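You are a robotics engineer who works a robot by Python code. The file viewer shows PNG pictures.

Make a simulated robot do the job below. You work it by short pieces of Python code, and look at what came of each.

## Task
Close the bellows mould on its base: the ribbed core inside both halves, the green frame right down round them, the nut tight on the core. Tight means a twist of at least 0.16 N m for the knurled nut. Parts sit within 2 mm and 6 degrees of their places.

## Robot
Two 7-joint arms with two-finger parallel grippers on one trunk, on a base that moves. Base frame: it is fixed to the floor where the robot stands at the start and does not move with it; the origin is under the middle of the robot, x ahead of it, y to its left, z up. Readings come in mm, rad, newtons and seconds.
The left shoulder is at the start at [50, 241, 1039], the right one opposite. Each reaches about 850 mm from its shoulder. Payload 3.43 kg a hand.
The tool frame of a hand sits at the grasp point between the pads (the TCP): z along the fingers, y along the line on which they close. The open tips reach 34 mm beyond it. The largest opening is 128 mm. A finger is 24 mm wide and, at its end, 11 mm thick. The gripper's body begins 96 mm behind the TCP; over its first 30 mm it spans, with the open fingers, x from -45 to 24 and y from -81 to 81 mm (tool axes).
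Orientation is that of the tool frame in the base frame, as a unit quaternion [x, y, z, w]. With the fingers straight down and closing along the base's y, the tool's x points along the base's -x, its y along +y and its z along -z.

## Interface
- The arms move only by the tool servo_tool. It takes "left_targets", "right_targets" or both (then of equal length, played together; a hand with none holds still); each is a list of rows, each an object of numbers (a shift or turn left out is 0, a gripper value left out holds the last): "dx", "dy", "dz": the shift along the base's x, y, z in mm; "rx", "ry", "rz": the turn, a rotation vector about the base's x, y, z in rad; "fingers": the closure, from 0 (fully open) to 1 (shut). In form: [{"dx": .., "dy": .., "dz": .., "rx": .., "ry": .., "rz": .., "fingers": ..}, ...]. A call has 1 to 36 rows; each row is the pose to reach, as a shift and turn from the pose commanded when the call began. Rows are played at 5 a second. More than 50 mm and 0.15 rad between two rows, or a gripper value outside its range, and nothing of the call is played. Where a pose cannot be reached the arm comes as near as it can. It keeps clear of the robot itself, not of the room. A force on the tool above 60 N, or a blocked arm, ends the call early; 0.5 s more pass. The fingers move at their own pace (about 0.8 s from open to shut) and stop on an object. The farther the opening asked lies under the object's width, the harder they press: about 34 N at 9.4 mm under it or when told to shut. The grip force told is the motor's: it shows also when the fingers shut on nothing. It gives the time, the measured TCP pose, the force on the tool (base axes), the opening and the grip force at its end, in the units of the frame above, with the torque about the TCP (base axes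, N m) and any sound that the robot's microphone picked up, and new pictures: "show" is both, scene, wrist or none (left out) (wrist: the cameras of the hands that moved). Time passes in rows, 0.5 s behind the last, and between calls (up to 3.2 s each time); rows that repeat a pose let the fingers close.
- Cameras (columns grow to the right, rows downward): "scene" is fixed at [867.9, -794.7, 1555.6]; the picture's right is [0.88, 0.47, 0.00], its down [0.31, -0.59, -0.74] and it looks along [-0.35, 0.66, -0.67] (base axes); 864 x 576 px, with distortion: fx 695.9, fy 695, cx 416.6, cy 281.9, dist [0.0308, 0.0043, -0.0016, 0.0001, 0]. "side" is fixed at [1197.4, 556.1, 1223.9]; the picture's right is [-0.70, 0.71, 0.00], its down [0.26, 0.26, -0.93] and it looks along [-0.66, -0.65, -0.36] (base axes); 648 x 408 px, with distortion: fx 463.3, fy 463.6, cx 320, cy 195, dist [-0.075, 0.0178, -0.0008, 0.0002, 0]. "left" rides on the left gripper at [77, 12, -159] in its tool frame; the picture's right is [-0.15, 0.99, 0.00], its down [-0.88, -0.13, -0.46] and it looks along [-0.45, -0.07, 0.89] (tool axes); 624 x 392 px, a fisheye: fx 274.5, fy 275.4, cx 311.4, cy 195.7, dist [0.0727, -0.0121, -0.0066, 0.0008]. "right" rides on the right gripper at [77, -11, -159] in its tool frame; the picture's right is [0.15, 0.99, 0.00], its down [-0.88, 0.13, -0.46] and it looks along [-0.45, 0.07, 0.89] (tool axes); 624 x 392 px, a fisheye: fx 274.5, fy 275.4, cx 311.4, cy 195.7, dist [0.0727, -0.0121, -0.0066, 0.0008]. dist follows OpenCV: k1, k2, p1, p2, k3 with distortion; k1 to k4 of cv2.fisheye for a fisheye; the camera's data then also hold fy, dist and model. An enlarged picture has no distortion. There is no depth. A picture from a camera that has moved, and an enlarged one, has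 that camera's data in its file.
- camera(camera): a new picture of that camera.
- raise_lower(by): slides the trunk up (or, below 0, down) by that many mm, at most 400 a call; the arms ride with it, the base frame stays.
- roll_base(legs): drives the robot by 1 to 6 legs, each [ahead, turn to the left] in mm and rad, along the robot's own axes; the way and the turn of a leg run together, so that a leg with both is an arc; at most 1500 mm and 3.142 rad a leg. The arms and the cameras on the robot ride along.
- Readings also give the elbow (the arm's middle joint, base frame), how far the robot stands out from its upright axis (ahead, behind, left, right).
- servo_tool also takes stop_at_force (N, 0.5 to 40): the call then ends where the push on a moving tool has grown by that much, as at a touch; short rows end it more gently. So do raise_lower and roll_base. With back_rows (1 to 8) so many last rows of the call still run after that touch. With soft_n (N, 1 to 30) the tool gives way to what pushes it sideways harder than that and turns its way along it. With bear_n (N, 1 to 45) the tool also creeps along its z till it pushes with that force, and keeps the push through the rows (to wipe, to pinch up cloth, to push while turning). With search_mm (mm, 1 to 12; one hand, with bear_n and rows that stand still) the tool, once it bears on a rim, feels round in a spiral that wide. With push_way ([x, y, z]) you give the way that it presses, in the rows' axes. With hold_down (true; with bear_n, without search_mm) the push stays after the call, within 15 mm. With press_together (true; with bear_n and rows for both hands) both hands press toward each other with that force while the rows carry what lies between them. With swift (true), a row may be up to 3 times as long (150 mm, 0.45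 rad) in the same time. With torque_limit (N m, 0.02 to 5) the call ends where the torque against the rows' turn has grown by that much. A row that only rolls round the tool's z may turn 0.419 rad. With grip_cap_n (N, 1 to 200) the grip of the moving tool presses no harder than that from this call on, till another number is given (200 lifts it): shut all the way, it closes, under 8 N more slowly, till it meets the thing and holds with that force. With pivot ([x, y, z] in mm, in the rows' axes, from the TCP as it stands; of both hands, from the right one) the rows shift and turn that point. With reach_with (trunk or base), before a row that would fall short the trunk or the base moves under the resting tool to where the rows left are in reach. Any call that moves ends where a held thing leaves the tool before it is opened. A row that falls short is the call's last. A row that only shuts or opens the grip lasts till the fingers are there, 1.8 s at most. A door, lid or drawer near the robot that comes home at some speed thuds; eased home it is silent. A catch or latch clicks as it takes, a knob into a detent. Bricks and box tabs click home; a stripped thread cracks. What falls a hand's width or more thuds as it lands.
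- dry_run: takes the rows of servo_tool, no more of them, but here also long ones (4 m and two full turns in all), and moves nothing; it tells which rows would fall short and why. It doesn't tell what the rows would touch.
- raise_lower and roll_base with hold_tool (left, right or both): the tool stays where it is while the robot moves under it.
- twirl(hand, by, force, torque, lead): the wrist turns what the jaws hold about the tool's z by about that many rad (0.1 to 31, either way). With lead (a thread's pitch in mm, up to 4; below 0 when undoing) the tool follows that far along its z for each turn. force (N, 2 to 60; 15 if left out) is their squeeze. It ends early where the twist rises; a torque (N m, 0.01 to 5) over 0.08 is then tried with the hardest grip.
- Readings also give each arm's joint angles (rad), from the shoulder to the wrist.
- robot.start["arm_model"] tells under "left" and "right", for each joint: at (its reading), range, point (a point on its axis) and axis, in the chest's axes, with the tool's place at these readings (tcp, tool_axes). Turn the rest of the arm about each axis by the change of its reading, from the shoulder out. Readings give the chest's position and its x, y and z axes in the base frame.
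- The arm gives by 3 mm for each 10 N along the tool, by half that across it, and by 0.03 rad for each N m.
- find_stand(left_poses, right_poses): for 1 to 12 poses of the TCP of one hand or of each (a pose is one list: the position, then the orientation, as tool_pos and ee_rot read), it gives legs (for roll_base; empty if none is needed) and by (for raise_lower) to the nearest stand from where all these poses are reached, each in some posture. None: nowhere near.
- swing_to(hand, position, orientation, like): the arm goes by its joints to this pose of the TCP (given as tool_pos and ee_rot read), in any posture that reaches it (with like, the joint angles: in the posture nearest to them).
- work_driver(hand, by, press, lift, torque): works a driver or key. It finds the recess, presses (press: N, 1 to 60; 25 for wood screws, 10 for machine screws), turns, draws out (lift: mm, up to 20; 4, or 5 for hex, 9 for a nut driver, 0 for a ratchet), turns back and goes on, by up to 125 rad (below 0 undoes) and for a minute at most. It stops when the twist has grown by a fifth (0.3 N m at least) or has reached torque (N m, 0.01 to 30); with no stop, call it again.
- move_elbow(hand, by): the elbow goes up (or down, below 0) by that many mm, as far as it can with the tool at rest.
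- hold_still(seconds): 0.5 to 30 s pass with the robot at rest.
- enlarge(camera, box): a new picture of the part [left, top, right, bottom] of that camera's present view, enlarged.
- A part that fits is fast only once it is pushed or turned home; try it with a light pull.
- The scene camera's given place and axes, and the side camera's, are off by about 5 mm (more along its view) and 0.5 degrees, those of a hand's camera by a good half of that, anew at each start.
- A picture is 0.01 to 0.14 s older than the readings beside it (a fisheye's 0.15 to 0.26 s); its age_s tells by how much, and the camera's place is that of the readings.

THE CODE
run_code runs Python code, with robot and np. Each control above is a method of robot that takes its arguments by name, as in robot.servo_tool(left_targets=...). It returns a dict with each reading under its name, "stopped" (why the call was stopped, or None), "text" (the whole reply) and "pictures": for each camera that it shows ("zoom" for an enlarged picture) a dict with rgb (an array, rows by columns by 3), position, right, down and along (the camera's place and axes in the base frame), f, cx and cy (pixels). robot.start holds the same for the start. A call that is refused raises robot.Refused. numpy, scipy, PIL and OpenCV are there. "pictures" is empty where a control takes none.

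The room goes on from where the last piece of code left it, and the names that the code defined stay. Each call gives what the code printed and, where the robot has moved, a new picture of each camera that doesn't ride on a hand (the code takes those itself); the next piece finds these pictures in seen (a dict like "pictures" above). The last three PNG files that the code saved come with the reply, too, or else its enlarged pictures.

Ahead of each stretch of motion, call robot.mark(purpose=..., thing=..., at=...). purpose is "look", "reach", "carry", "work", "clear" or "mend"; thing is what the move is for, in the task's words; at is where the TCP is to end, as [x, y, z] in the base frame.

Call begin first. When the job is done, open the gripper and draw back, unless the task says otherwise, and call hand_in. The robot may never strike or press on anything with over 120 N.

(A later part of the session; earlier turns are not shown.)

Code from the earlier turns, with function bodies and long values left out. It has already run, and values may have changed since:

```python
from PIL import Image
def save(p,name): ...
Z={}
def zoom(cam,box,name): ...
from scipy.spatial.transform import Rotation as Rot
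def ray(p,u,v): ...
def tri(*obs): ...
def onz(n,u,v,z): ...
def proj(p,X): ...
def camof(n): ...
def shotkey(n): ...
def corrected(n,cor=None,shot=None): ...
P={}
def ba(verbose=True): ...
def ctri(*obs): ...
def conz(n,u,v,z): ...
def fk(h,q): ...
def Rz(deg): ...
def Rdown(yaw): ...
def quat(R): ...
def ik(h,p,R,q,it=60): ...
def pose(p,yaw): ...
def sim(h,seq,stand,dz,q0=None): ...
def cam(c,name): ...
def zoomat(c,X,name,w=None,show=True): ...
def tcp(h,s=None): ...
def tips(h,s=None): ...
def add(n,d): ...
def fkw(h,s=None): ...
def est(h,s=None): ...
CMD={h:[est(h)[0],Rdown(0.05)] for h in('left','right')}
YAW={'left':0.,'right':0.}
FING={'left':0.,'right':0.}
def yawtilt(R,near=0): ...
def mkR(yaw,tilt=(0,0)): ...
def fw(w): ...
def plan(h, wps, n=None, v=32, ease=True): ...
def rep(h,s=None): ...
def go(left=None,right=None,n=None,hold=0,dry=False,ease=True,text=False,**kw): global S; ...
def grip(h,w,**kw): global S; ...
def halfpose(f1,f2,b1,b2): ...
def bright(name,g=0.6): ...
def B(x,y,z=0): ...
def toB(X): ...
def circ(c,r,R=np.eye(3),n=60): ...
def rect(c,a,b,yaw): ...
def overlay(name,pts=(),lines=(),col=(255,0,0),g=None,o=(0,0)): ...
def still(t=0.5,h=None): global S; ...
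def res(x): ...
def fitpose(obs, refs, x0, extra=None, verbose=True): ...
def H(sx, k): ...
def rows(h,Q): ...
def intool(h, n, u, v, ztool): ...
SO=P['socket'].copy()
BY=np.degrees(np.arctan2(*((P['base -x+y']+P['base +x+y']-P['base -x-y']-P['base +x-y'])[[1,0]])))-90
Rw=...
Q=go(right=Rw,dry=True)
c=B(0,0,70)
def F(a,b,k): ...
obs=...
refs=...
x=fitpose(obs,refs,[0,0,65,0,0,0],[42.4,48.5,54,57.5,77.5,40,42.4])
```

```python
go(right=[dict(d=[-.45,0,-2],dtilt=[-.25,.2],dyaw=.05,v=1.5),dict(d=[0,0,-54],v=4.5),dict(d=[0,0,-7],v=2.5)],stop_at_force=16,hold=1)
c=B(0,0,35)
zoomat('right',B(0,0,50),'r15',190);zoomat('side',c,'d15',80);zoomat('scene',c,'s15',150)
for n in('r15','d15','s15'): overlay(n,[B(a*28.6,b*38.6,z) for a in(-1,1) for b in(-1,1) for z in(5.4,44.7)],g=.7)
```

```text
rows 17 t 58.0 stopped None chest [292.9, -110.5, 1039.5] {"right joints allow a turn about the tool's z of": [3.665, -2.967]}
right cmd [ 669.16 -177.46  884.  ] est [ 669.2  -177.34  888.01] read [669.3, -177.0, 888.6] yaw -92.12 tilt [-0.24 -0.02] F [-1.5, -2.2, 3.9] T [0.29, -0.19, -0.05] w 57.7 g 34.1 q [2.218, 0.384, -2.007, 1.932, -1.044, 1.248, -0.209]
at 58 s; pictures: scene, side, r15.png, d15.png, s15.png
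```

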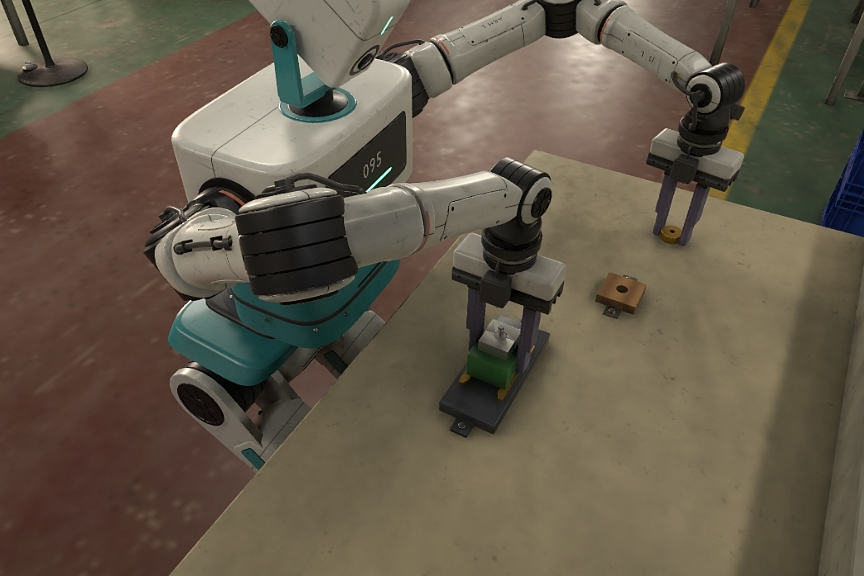

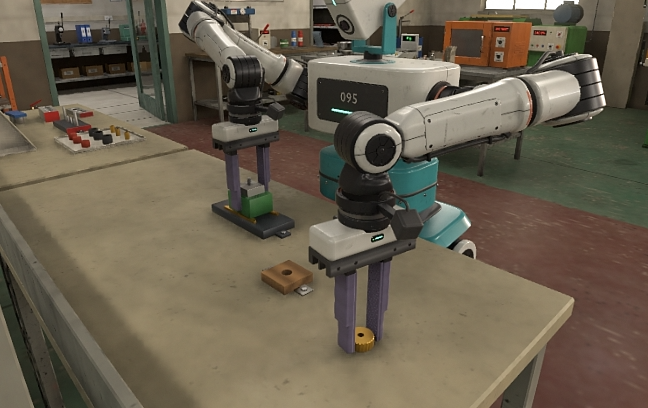

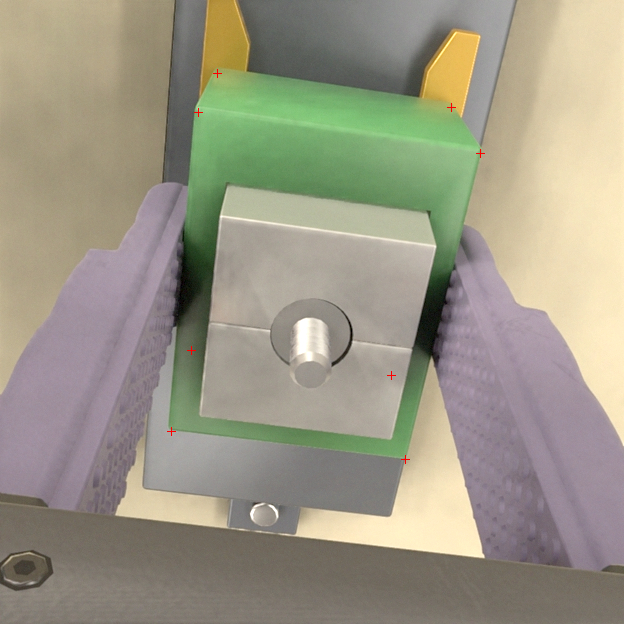

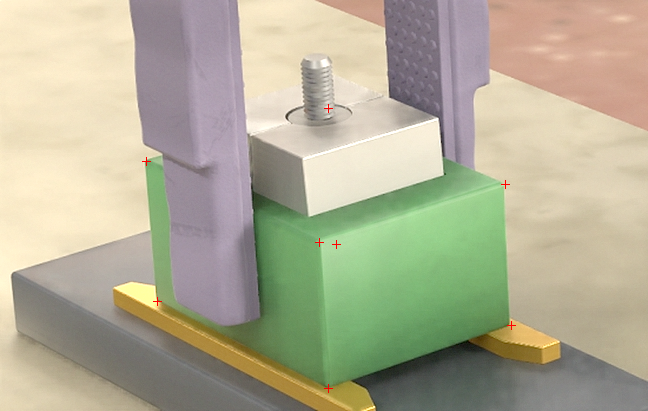

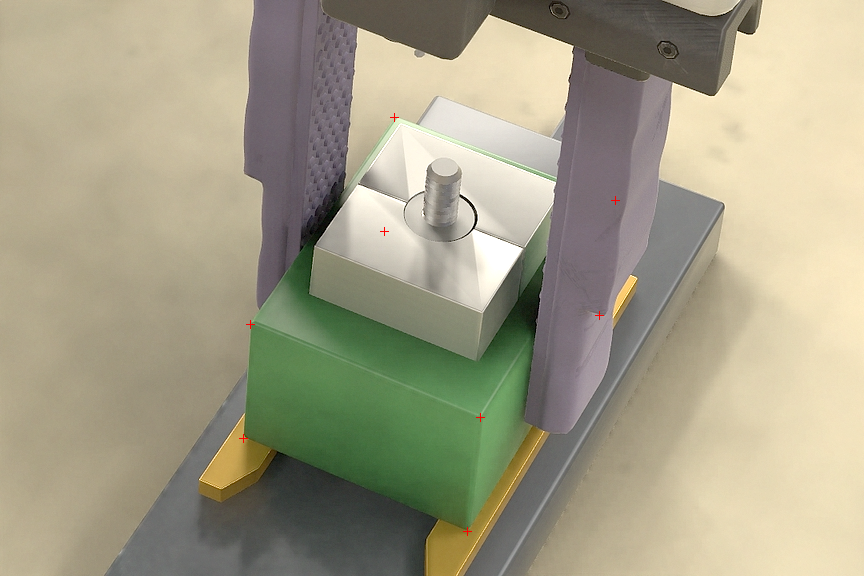

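```python
robot.mark(purpose='clear',thing='green frame',at=[615,-450,955])
grip('right',80)
Rw=[dict(p=[668.6,-192,938],v=25),dict(p=[655,-260,960],yaw=-78),dict(p=[615,-450,955],yaw=-30)]
o=Rdown(258)@[1.2,.2,0];tn=SO[:2]-o[:2]+[.4,0]
Lw=[dict(p=[809,236,890],v=22),dict(p=[770,130,950]),dict(p=[683,-138,968]),dict(p=[*tn,954],v=18)]
QR=plan('right',Rw);QL=plan('left',Lw,20)
t=robot.dry_run(left_targets=rows('left',QL),right_targets=rows('right',np.r_[QR,np.repeat(QR[-1:],len(QL)-len(QR),0)]))['text'];print(t,len(QL),len(QR))
if 'every row' in t:
    robot.mark(purpose='carry',thing='knurled nut',at=[*tn,946])
    go(QL,QR,hold=1)
    c=B(0,0,78)
    zoomat('left',B(0,0,85),'l16',100);zoomat('side',c,'d16',45);zoomat('scene',c,'s16',75)
    for n in('l16','d16','s16'): overlay(n,g=.7)
```

```text
stopped None
right cmd [ 669.16 -177.46  884.  ] est [ 669.77 -177.15  888.73] read [669.7, -177.0, 889.1] yaw -92.15 tilt [-0.11  0.06] F [-0.6, 0.4, -0.2] T [0.0, 0.01, 0.04] w 79.5 g 0.0 q [2.217, 0.386, -2.004, 1.929, -1.042, 1.25, -0.211]
every row is in reach 20 12
rows 21 t 63.7 stopped None chest [293.2, -110.4, 1039.5] {"left joints allow a turn about the tool's z of": [5.934, -0.698], "right joints allow a turn about the tool's z of": [4.887, -1.222]}
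left cmd [ 668.77 -178.59  954.  ] est [ 669.29 -178.34  953.13] read [669.1, -177.8, 953.3] yaw 257.77 tilt [0.13 0.01] F [-0.3, -0.1, -1.1] T [-0.01, 0.0, 0.0] w 34.6 g 34.7 q [2.244, -0.012, -1.847, 1.497, -0.866, 1.398, 2.707]
right cmd [ 615. -450.  955.] est [ 614.04 -449.75  953.34] read [614.5, -449.5, 953.2] yaw -30.36 tilt [-0.16 -0.17] F [0.0, 0.1, 1.0] T [0.02, 0.0, 0.0] w 79.5 g 0.0 q [2.356, 1.347, -1.878, 2.155, -1.171, 1.859, -1.773]
at 64 s; pictures: scene, side, l16.png, d16.png, s16.png
```

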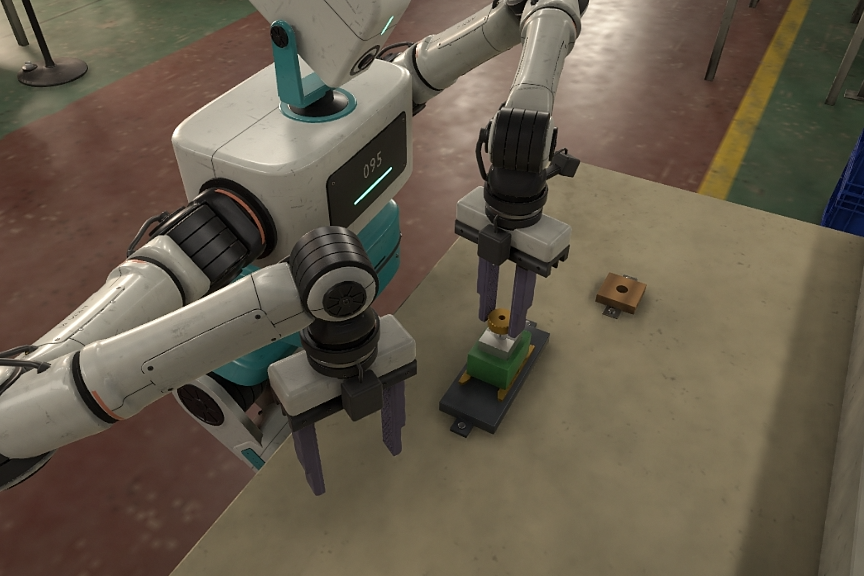

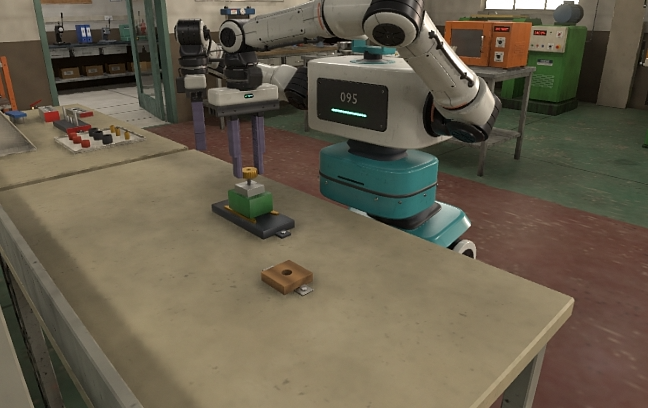

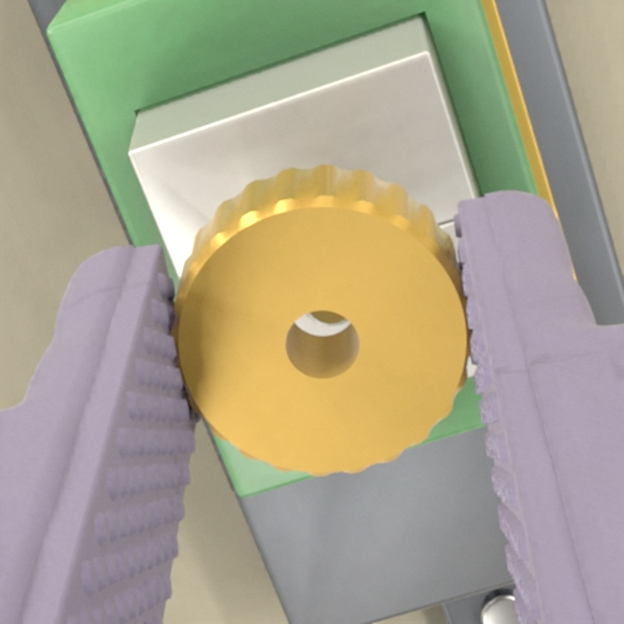

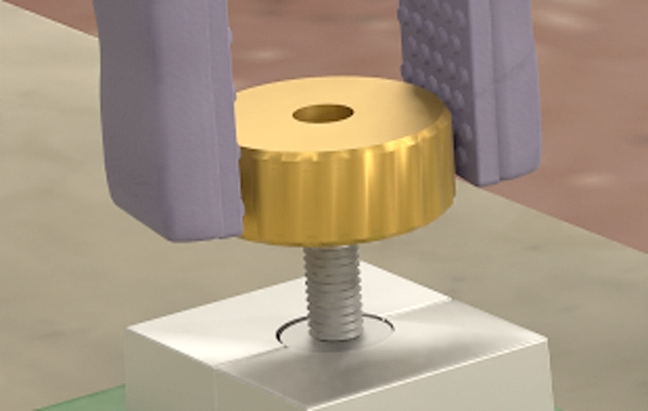

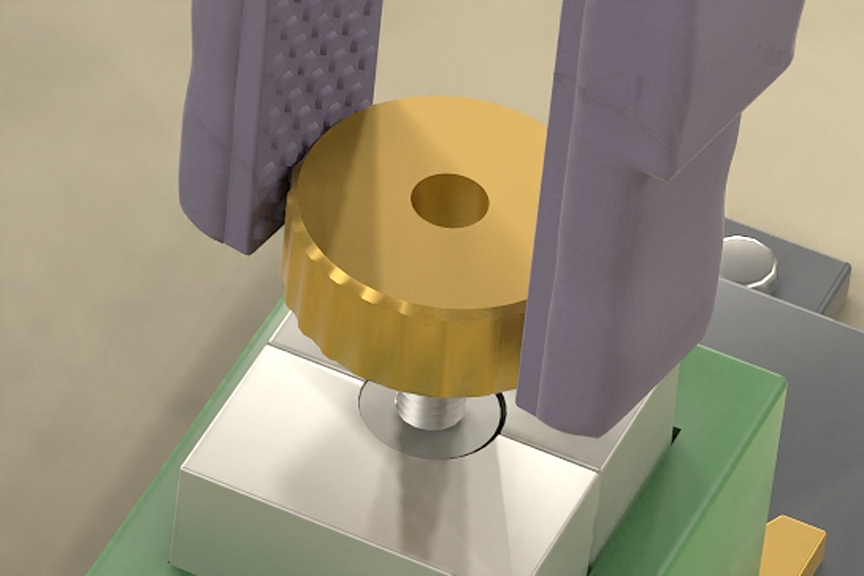

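```python
nt,e1=ctri(('s16',450,200.5),('d16',323,113));st,e2=ctri(('s15',444,167),('d15',316,58));sb,e3=ctri(('s16',430,407),('d16',335.5,332))
print(toB(nt),e1,toB(st),e2,toB(sb),e3,'nut-stud',nt-st)
print('stud mid side',toB(conz('d16',331.5,255,SO[2]+71.5)))
print('nut in tool',intool('left','l16',322.5,344,21.9))
from scipy.ndimage import map_coordinates
pc=corrected('d_core6');ct=P['core top'];dv=pc['position']-ct;dv[2]=0;dv/=np.linalg.norm(dv)
zs=np.linspace(-14,-2.5,200);uv=proj(pc,[ct+4*dv+[0,0,z] for z in zs]);g=Z['d_core6']['rgb'].mean(2)
pr=np.mean([map_coordinates(g,[uv[:,1],uv[:,0]+k],order=1) for k in range(-4,5)],0);pr-=np.polyval(np.polyfit(zs,pr,2),zs)
ps=np.linspace(.8,3,221);print('pitch',ps[np.argmax([abs((pr*np.exp(2j*np.pi*zs/p)).sum()) for p in ps])])
Image.fromarray(Z['s_core6']['rgb'][95:200,350:460]).resize((660,630),Image.BICUBIC).save('thread.png')
```

```text
[-0.17 -0.59 93.28] [0.0, 0.0] [-0.14 -0.48 75.69] [0.11, 0.11] [ 0.02 -0.5  60.29] [0.06, 0.06] nut-stud [-0.04 -0.11 17.58]
stud mid side [-0.8  -1.61 71.5 ]
nut in tool [ 1.83  0.34 21.9 ]
pitch 1.26
at 64 s; pictures: thread.png
```

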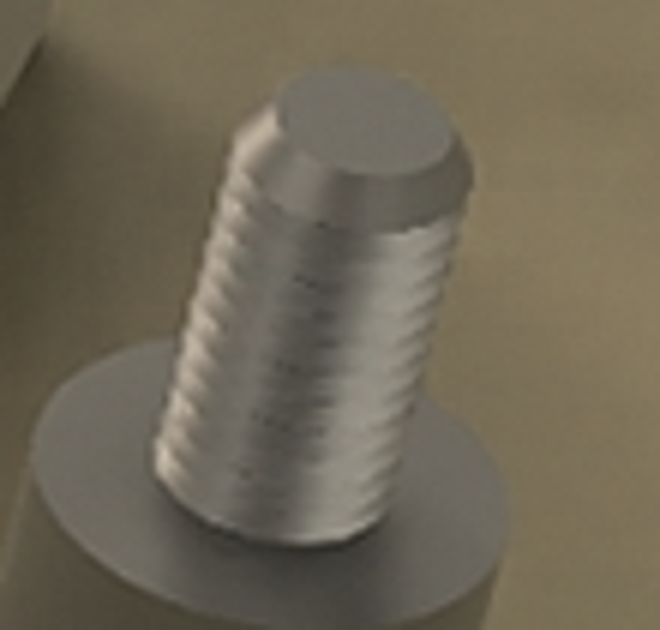

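```python
go(left=[dict(d=[0,0.1,-18],v=2)],stop_at_force=4,hold=1)
c=B(0,0,72)
zoomat('side',c,'d17',45);zoomat('scene',c,'s17',75)
for n in('d17','s17'): overlay(n,g=.7)
```

```text
rows 11 t 66.0 stopped stopped in row 9 (left hand): the force on the tool changed by as much as was asked; the commanded pose now lies on the row's line, as far along as the tool got chest [293.2, -110.4, 1039.5] {"left joints allow a turn about the tool's z of": [5.934, -0.698], 'stopped in row 9 (left hand)': "the force on the tool changed by as much as was asked; the commanded pose now lies on the row's line, as far along as the tool got"}
left cmd [ 669.43 -178.43  939.74] est [ 669.43 -178.43  939.74] read [669.8, -178.5, 939.8] yaw 257.69 tilt [ 0.09 -0.07] F [1.0, 0.7, 0.5] T [-0.02, -0.06, -0.03] w 34.6 g 33.8 q [2.229, -0.012, -1.862, 1.522, -0.883, 1.367, 2.717]
at 66 s; pictures: scene, side, d17.png, s17.png
```

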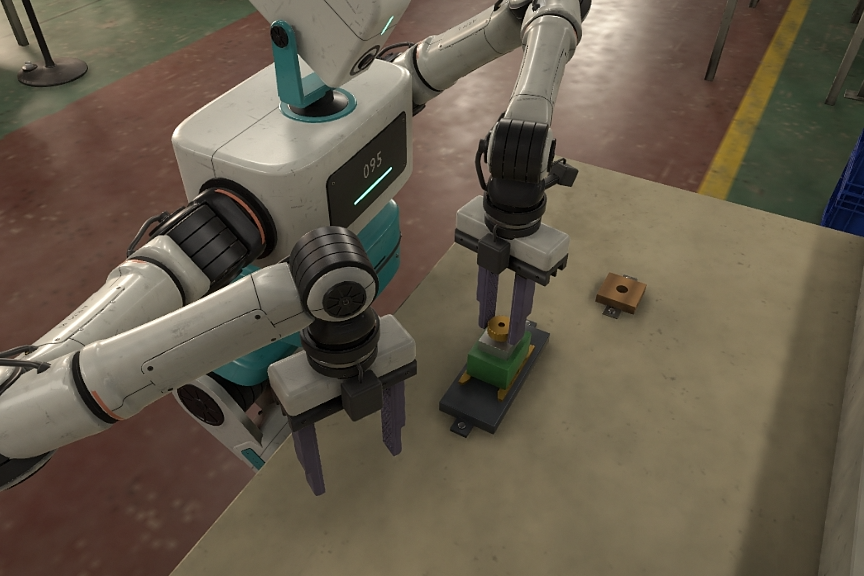

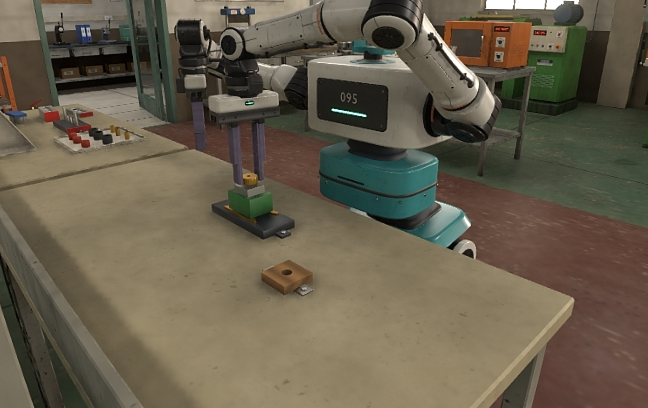

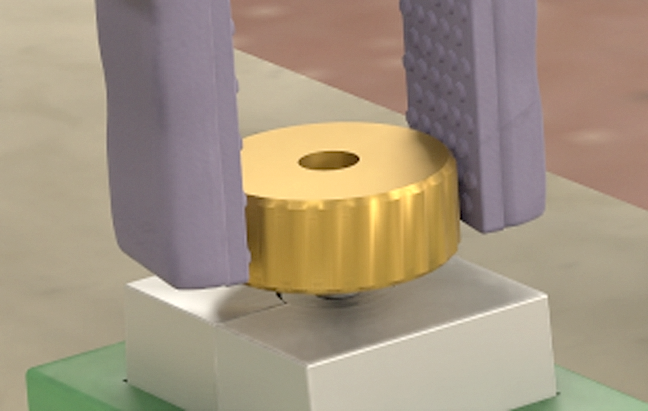

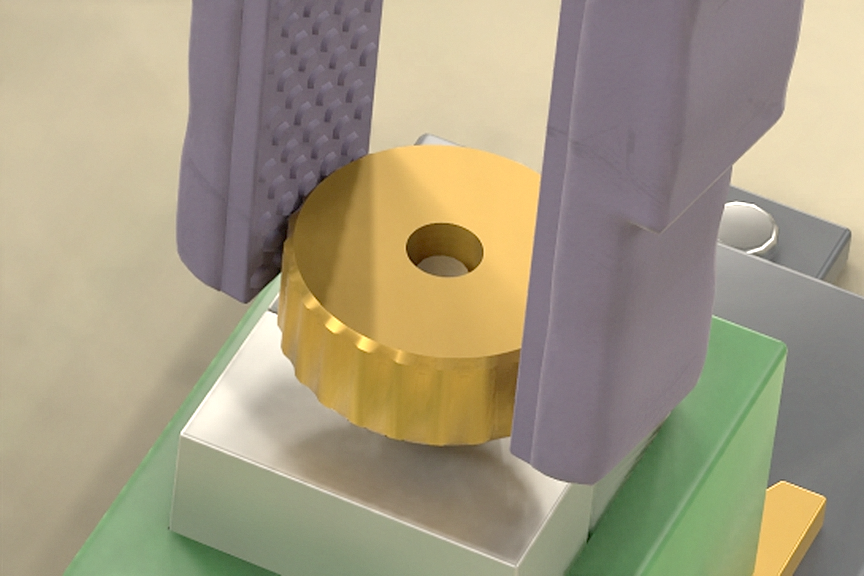

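```python
n0,e1=ctri(('s17',444.5,250),('d17',329,160));print(toB(n0),e1)
robot.mark(purpose='work',thing='knurled nut',at=[669.4,-177.2,936])
ecc=np.array([1.4,.25,0]);p0,R0=CMD['left'];y0,t0=yawtilt(R0,YAW['left']);ax=p0+R0@ecc
angs=np.array([6,20,38,58,78,98,118,138,157,172,180.])
Q=np.array([np.r_[ax-mkR(y0-a,t0)@ecc+[0,0,-.7-1.25*a/360],y0-a,t0,FING['left']] for a in angs])
try: go(left=Q,torque_limit=0.2,hold=1)
except robot.Refused as ex:
    print('refused',ex)
    Q=np.array([np.r_[ax-mkR(y0-a,t0)@ecc+[0,0,-.7-1.25*a/360],y0-a,t0,FING['left']] for a in np.linspace(0,180,23)[1:]]);go(left=Q,torque_limit=0.2,hold=1)
zoomat('side',c,'d18',45);zoomat('scene',c,'s18',75);zoomat('left',B(0,0,80),'l18',100)
for n in('d18','s18','l18'): overlay(n,g=.7)
```

```text
[ 0.05 -0.18 79.88] [0.02, 0.02]
rows 12 t 68.8 stopped None chest [293.0, -110.5, 1039.5] {"left joints allow a turn about the tool's z of": [2.793, -3.84]}
left cmd [ 670.51 -175.81  938.42] est [ 669.44 -176.67  938.51] read [669.3, -176.7, 937.9] yaw 77.36 tilt [-0.35 -0.02] F [0.2, -2.7, 2.3] T [-0.14, 0.01, 0.06] w 34.6 g 33.7 q [1.878, 0.035, -1.475, 1.534, -1.267, 1.677, -0.258]
at 69 s; pictures: scene, side, d18.png, s18.png, l18.png
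```

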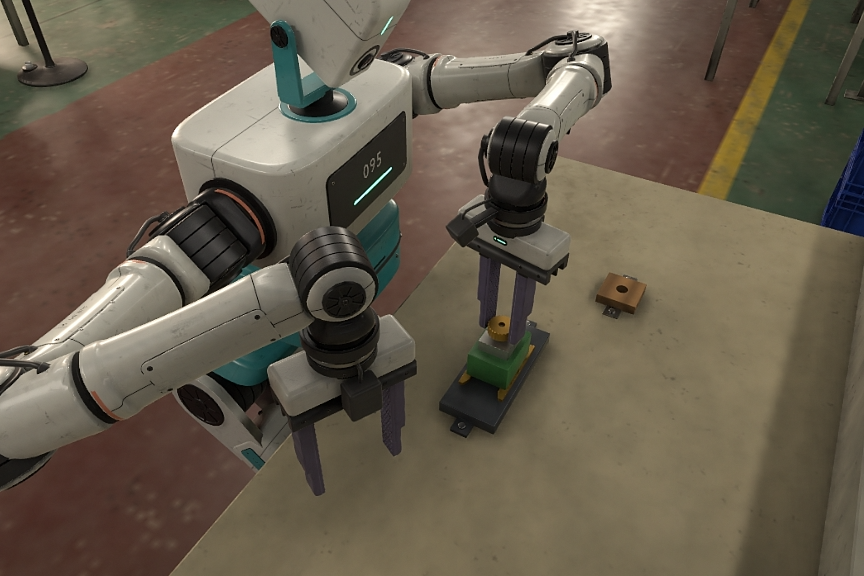

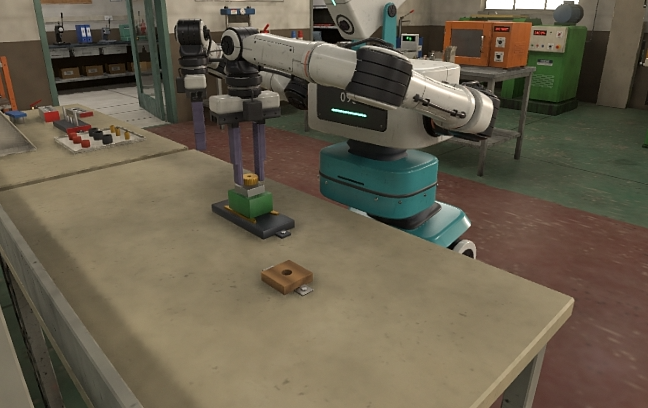

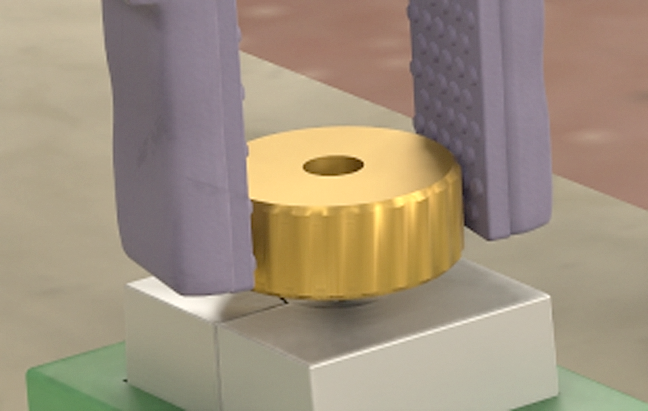

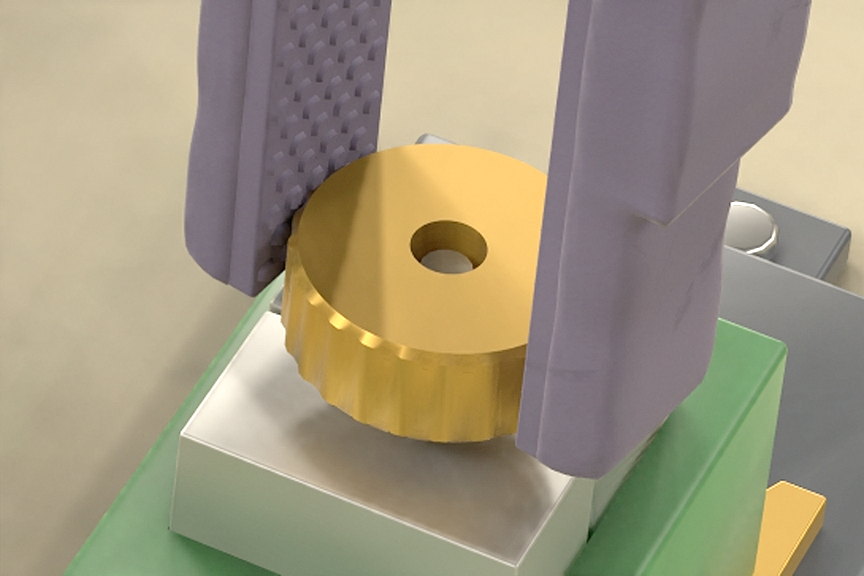

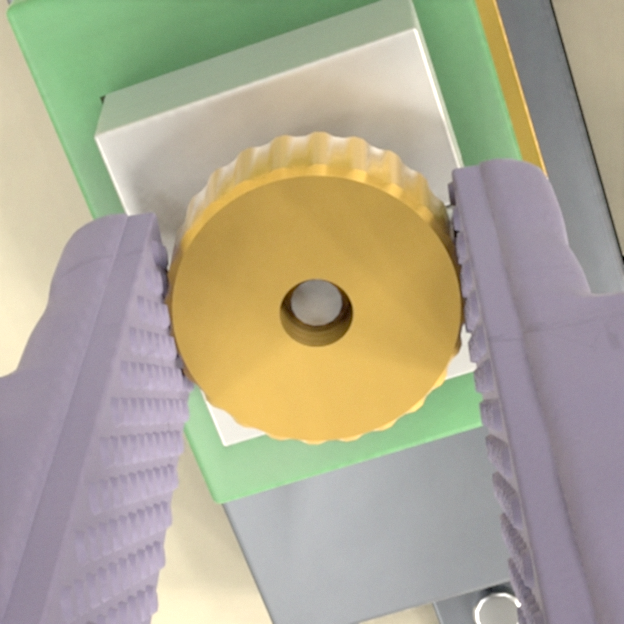

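```python
n1,e1=ctri(('s18',449,247),('d18',333,165.5));print(toB(n1),e1)
grip('left',44)
y0=YAW['left'];p0=CMD['left'][0].copy();p1=np.array([669.95,-177.7,941.0])
Q=np.array([np.r_[p0+(p1-p0)*u,y0+85*u,t0,FING['left']] for u in(.12,.37,.63,.88,1)])
go(left=Q)
S=robot.twirl(hand='left',by=20,force=15,torque=0.25,lead=1.25);print(S['text'])
zoomat('side',c,'d19',45);zoomat('scene',c,'s19',75);zoomat('left',B(0,0,78),'l19',110)
for n in('d19','s19','l19'): overlay(n,g=.7)
```

```text
[ 0.16  0.95 79.38] [0.02, 0.02]
stopped None
left cmd [ 670.51 -175.81  938.42] est [ 669.25 -176.64  938.47] read [669.2, -176.7, 937.9] yaw 77.29 tilt [-0.36  0.04] F [-0.1, -0.5, 0.0] T [-0.01, -0.02, -0.01] w 43.7 g 0.0 q [1.878, 0.035, -1.475, 1.534, -1.265, 1.677, -0.26]
rows 5 t 71.8 stopped None chest [293.2, -110.4, 1039.5] {"left joints allow a turn about the tool's z of": [4.189, -2.443]}
left cmd [ 669.95 -177.7   941.  ] est [ 669.3  -178.32  940.21] read [670.0, -178.7, 940.4] yaw 162.85 tilt [0.09 0.01] F [-0.2, -0.2, 0.0] T [-0.01, -0.04, 0.0] w 43.7 g 0.0 q [1.998, 0.028, -1.604, 1.524, -1.143, 1.573, 1.19]
t: 120.6
left_tool_pos: [670.5, -178.6, 937.2]
left_ee_rot: [0.742, -0.67, 0.007, -0.003]
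left_contact_force: [0.3, -0.3, -0.8]
left_mean force: [-0.3, -0.27, -0.11]
left_torque: [0.02, 0.01, -0.04]
left_grip_width: 54.3
left_grasp_force: 0.0
left_joint angles: [1.808, 0.021, -1.405, 1.543, -1.349, 1.74, 0.093]
left_elbow: [643.7, 117.1, 1117.4]
right_tool_pos: [614.5, -449.5, 953.2]
right_ee_rot: [0.262, 0.965, -0.001, 0.003]
right_contact_force: [0.0, -1.0, -0.4]
right_mean force: [-0.13, -0.17, -0.05]
right_torque: [-0.03, -0.01, 0.0]
right_grip_width: 79.5
right_grasp_force: 0.1
right_joint angles: [2.356, 1.347, -1.878, 2.155, -1.171, 1.859, -1.773]
right_elbow: [409.4, -651.8, 1093.6]
trunk travel left (down, up): [-211.0, 190.0]
robot x, y, heading: [289.6, -115.1, -0.002]
stands out: [442.0, 280.0, 294.0, 604.0]
chest position: [293.2, -110.4, 1039.5]
chest axes: [[1.0, -0.0004, 0.0], [0.0004, 1.0, 0.0], [0.0, 0.0, 1.0]]
fingers rolled: 20.001
strokes: 8
at 121 s; pictures: scene, side, d19.png, s19.png, l19.png
```

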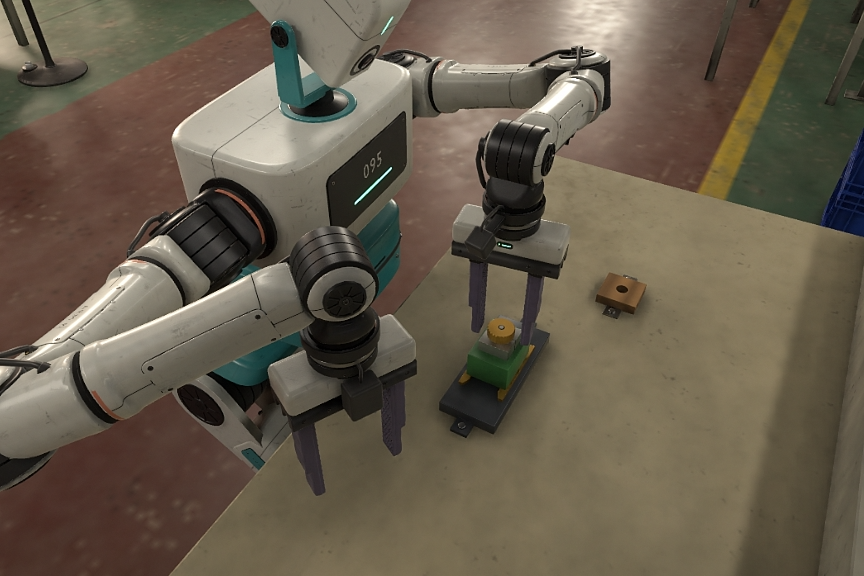

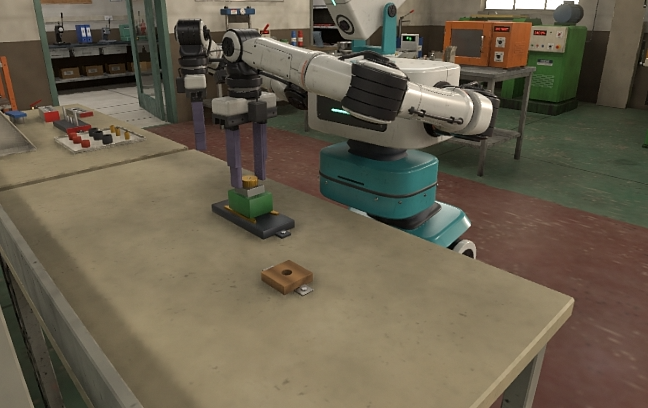

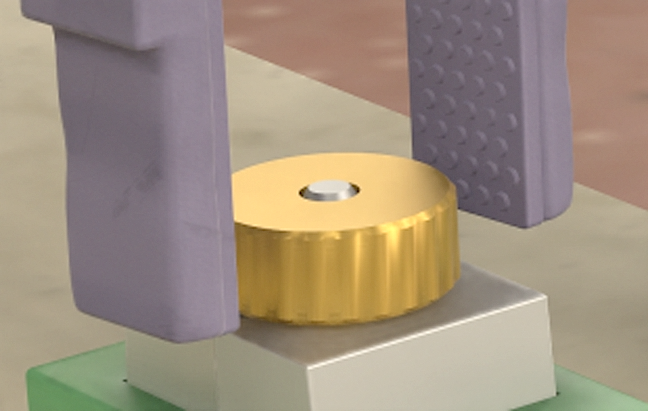

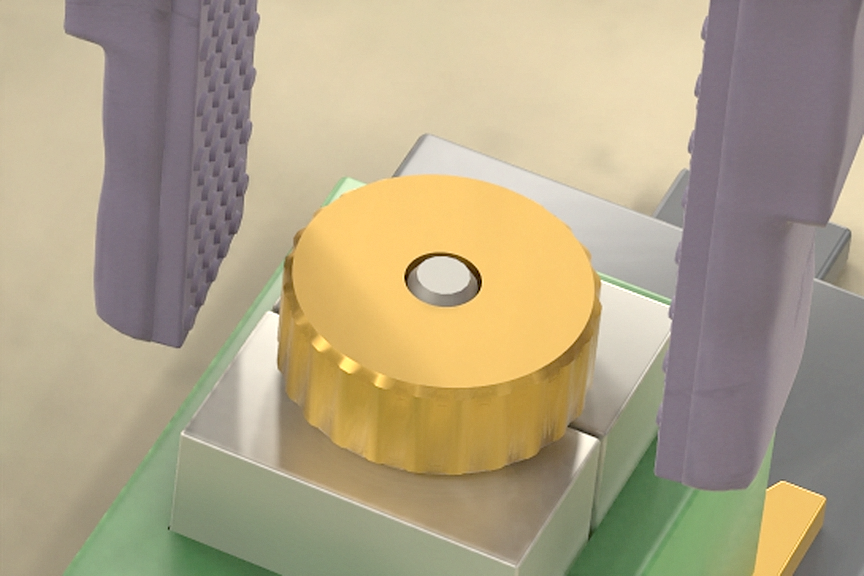

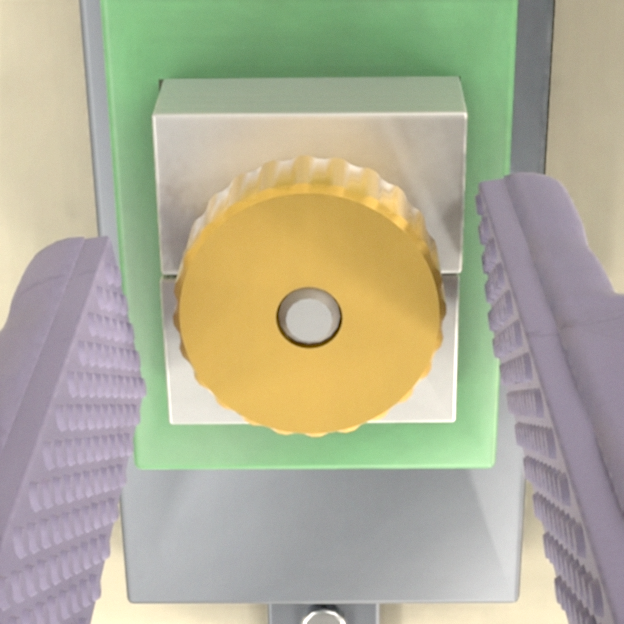

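```python
n2,e1=ctri(('s19',443,279.5),('d19',329.5,191.5));print(toB(n2),e1)
S=robot.twirl(hand='left',by=12,force=15,torque=0.25,lead=1.25);print(S['text'])
zoomat('side',c,'d20',45);zoomat('scene',c,'s20',75);zoomat('left',B(0,0,76),'l20',110)
for n in('d20','s20','l20'): overlay(n,g=.7)
```

```text
[ 0.27 -0.16 75.21] [0.03, 0.03]
t: 138.1
left_tool_pos: [668.8, -178.7, 936.0]
left_ee_rot: [-0.46, 0.888, -0.006, 0.003]
left_contact_force: [-0.5, 0.4, -0.1]
left_mean force: [-0.02, -0.19, 0.0]
left_torque: [-0.01, 0.02, 0.01]
left_grip_width: 53.7
left_grasp_force: 0.1
left_joint angles: [1.77, 0.016, -1.365, 1.543, -1.384, 1.775, -0.614]
left_elbow: [645.7, 114.3, 1107.0]
right_tool_pos: [614.5, -449.5, 953.2]
right_ee_rot: [0.262, 0.965, -0.001, 0.003]
right_contact_force: [0.4, 0.6, 0.3]
right_mean force: [0.1, -0.22, -0.09]
right_torque: [-0.01, 0.02, -0.02]
right_grip_width: 79.5
right_grasp_force: 0.0
right_joint angles: [2.356, 1.347, -1.878, 2.155, -1.171, 1.859, -1.773]
right_elbow: [409.4, -651.8, 1093.6]
trunk travel left (down, up): [-211.0, 190.0]
robot x, y, heading: [289.6, -115.1, -0.002]
stands out: [442.0, 280.0, 295.0, 604.0]
chest position: [293.2, -110.4, 1039.5]
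chest axes: [[1.0, -0.0005, 0.0], [0.0005, 1.0, 0.0], [0.0, 0.0, 1.0]]
fingers rolled: 1.745
strokes: 4
stopped: the twist at the wrist rose to the torque asked for
at 138 s; pictures: scene, side, d20.png, s20.png, l20.png
```

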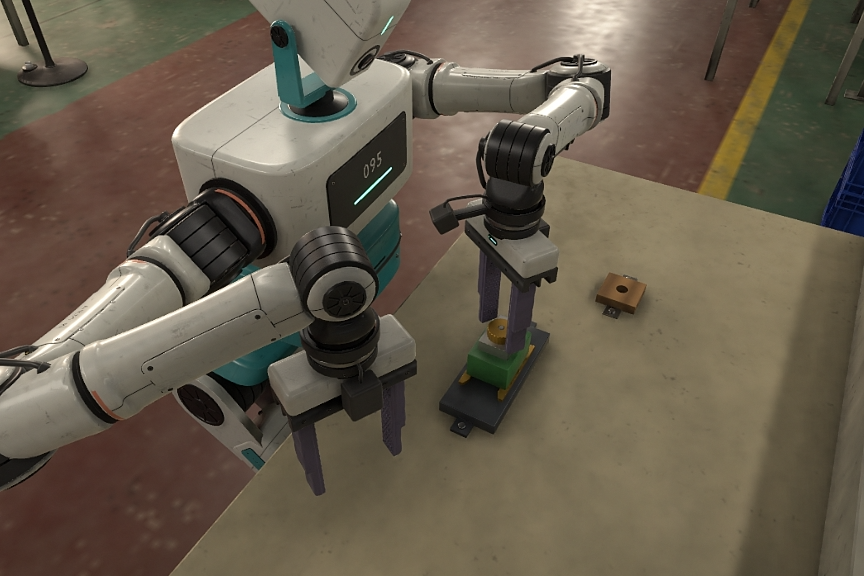

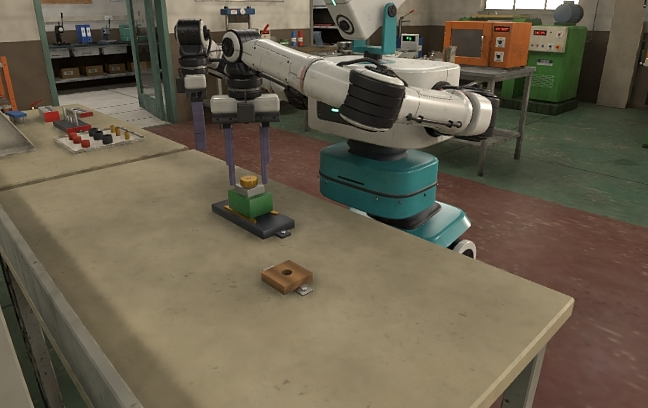

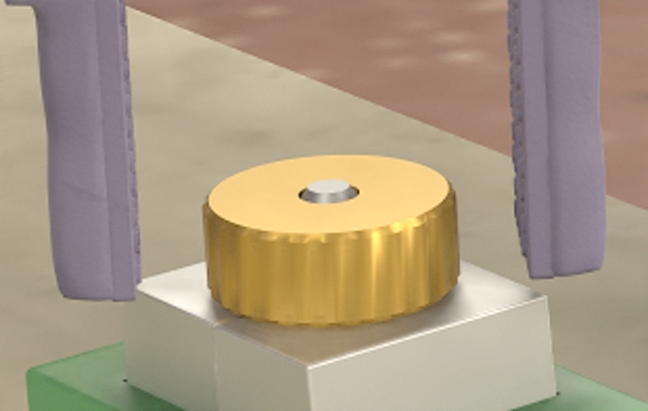

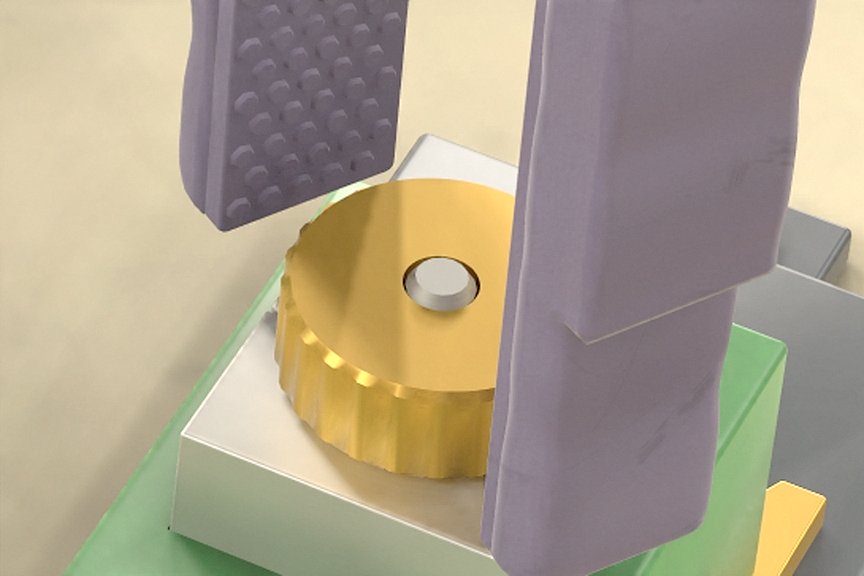

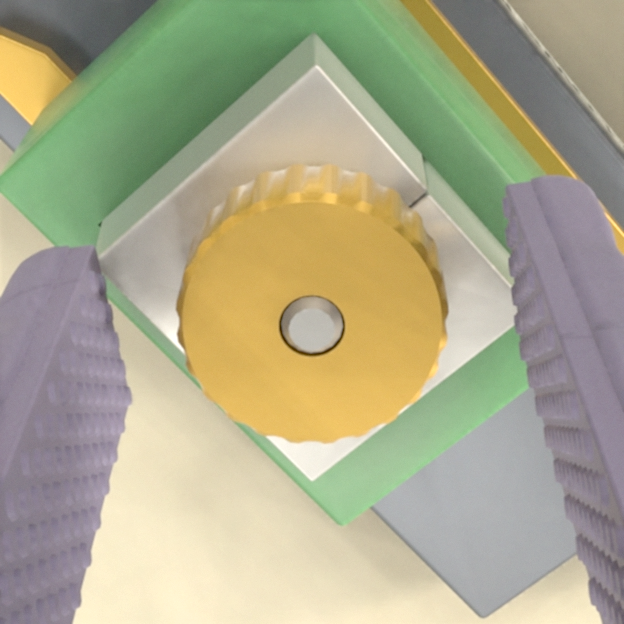

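```python
n3,e1=ctri(('s20',441.5,283),('d20',329,193.5));print(toB(n3),e1)
print('half top corners',[toB(ctri(('s20',a,b),('d20',u,v))[0]) for a,b,u,v in[(516,569,126,283)]],toB(ctri(('s19',598,438),('d20',215,322))[0]))
print('frame top corner',toB(ctri(('s15',481,419),('d15',146,160))[0]))
ln=[circ(n3,17),circ(n3-[0,0,14],17)]
zoomat('right',B(0,0,62),'r20',50);zoomat('side',B(0,0,64),'d21',32)
overlay('d21',lines=ln,g=.7);overlay('r20',g=.6)
nn=ctri(('s_halfL6',666,299),('d_nut6',323.5,180))[0];overlay('d_nut6',lines=[circ(nn,17),circ(nn-[0,0,14],17)],g=.7)
```

```text
[ 0.22 -0.4  74.83] [0.03, 0.03]
half top corners [array([ 20.79, -23.32,  60.21])] [20.79 -0.57 60.41]
frame top corner [ 28.67 -38.97  44.75]
at 138 s; pictures: d21.png, r20.png, d_nut6.png
```

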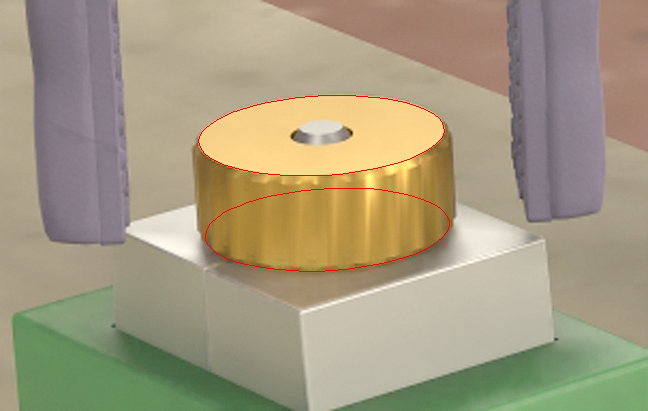

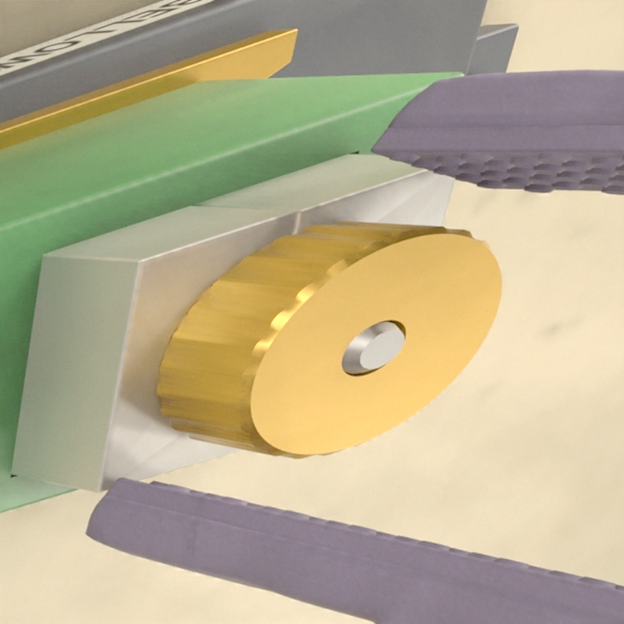

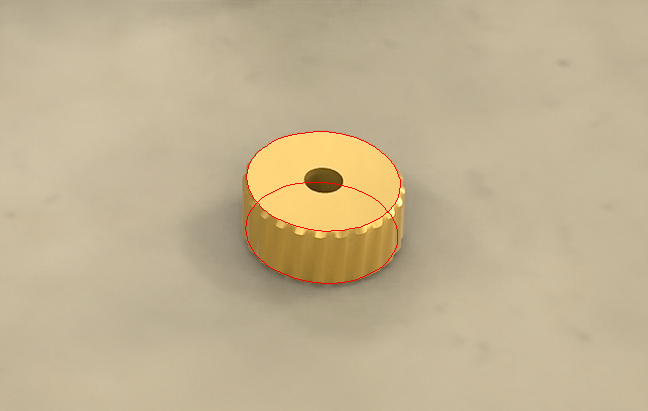

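```python
CMD['left']=list(est('left'));YAW['left']=yawtilt(CMD['left'][1],60)[0];FING['left']=fw(54)
robot.mark(purpose='work',thing='knurled nut',at=[float(v) for v in CMD['left'][0]])
grip('left',24,grip_cap_n=200)
zax=CMD['left'][1][:,2]
rw=[dict(zip(['rx','ry','rz'],map(float,zax*np.radians(.4*i)))) for i in range(1,26)]
S=robot.servo_tool(left_targets=rw,torque_limit=0.24);print(S['text'])
```

```text
stopped None
left cmd [ 669.07 -178.39  935.72] est [ 669.02 -178.39  935.72] read [668.7, -178.7, 936.0] yaw 54.94 tilt [-0.4  -0.62] F [0.1, 0.5, 0.0] T [0.01, -0.01, -0.01] w 34.8 g 34.6 q [1.77, 0.016, -1.365, 1.543, -1.384, 1.775, -0.613]
t: 141.9
left_tool_pos: [668.7, -178.3, 936.0]
left_ee_rot: [-0.434, 0.901, -0.007, 0.003]
left_contact_force: [-0.5, 0.2, -1.1]
left_torque: [-0.01, 0.0, 0.08]
left_grip_width: 34.7
left_grasp_force: 34.3
left_joint angles: [1.812, 0.026, -1.408, 1.545, -1.34, 1.731, -0.686]
left_elbow: [642.8, 121.4, 1115.7]
right_tool_pos: [614.4, -449.5, 953.2]
right_ee_rot: [0.262, 0.965, -0.001, 0.003]
right_contact_force: [0.4, -0.2, 0.0]
right_torque: [0.01, 0.03, -0.04]
right_grip_width: 79.5
right_grasp_force: 0.1
right_joint angles: [2.358, 1.347, -1.876, 2.154, -1.169, 1.859, -1.773]
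right_elbow: [409.4, -651.8, 1093.6]
left joints allow a turn about the tool's z of: [2.269, -4.363]
trunk travel left (down, up): [-210.0, 191.0]
robot x, y, heading: [289.6, -115.1, -0.002]
stands out: [441.0, 280.0, 295.0, 604.0]
chest position: [293.1, -109.7, 1038.8]
chest axes: [[1.0, -0.0005, 0.0], [0.0005, 1.0, 0.0], [0.0, 0.0, 1.0]]
stopped in row 12 (left hand): the torque grew by the amount asked; the commanded pose is now the measured one
at 142 s; pictures: scene, side
```

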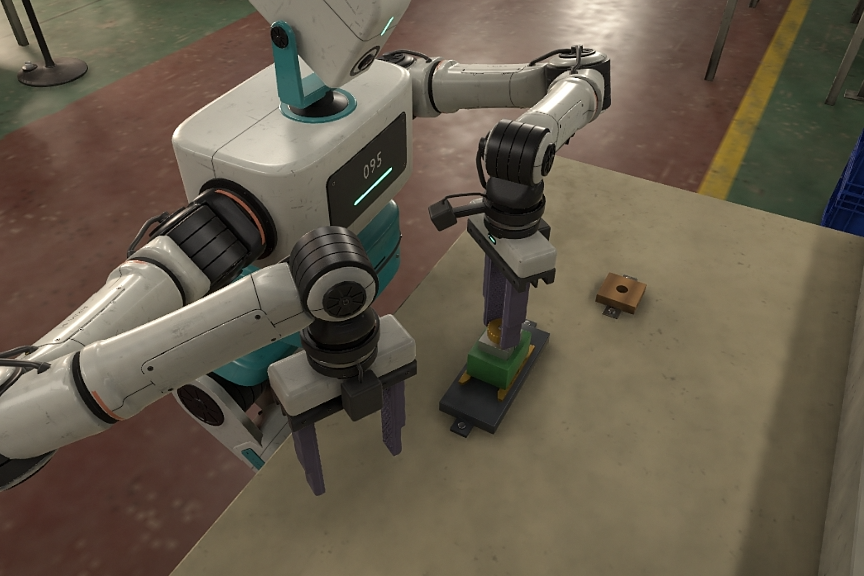

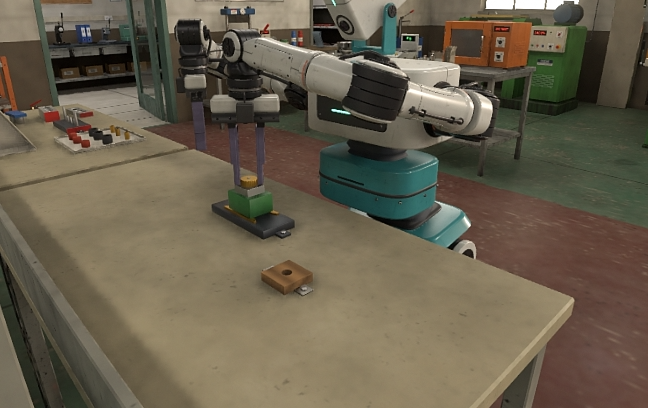

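```python
CMD['left']=list(est('left'));YAW['left']=yawtilt(CMD['left'][1],60)[0]
robot.mark(purpose='clear',thing='knurled nut',at=[650,-20,1020])
grip('left',56)
go(left=[dict(d=[0,2,35],v=22),dict(p=[650,-20,1020],w=90)])
c=B(0,0,35)
zoomat('side',c,'d22',80);zoomat('scene',c,'s22',150);zoomat('right',c,'r22',90)
pts=[B(a*28.6,b*38.6,z) for a in(-1,1) for b in(-1,1) for z in(5.4,44.7)]+[B(a*20.8,b*22.5,60) for a in(-1,1) for b in(-1,1)]+[B(0,0,75.7)]
for n in('d22','s22','r22'): overlay(n,pts,g=.7)
```

```text
stopped None
left cmd [ 668.74 -177.88  935.86] est [ 668.74 -177.88  935.86] read [668.7, -178.3, 936.0] yaw 51.42 tilt [-0.58 -0.6 ] F [0.7, 0.5, 0.2] T [0.01, -0.03, 0.03] w 55.9 g 0.1 q [1.812, 0.026, -1.408, 1.545, -1.34, 1.731, -0.686]
rows 9 t 145.2 stopped None chest [293.1, -109.7, 1038.7] {"left joints allow a turn about the tool's z of": [2.269, -4.538]}
left cmd [ 650.  -20. 1020.] est [ 650.2   -20.37 1019.  ] read [650.5, -20.3, 1019.6] yaw 51.33 tilt [-0.61 -0.78] F [0.5, 0.6, 0.0] T [0.02, 0.0, -0.04] w 90.7 g 0.2 q [2.094, 0.515, -1.459, 1.841, -1.033, 1.773, -0.834]
at 145 s; pictures: scene, side, d22.png, s22.png, r22.png
```

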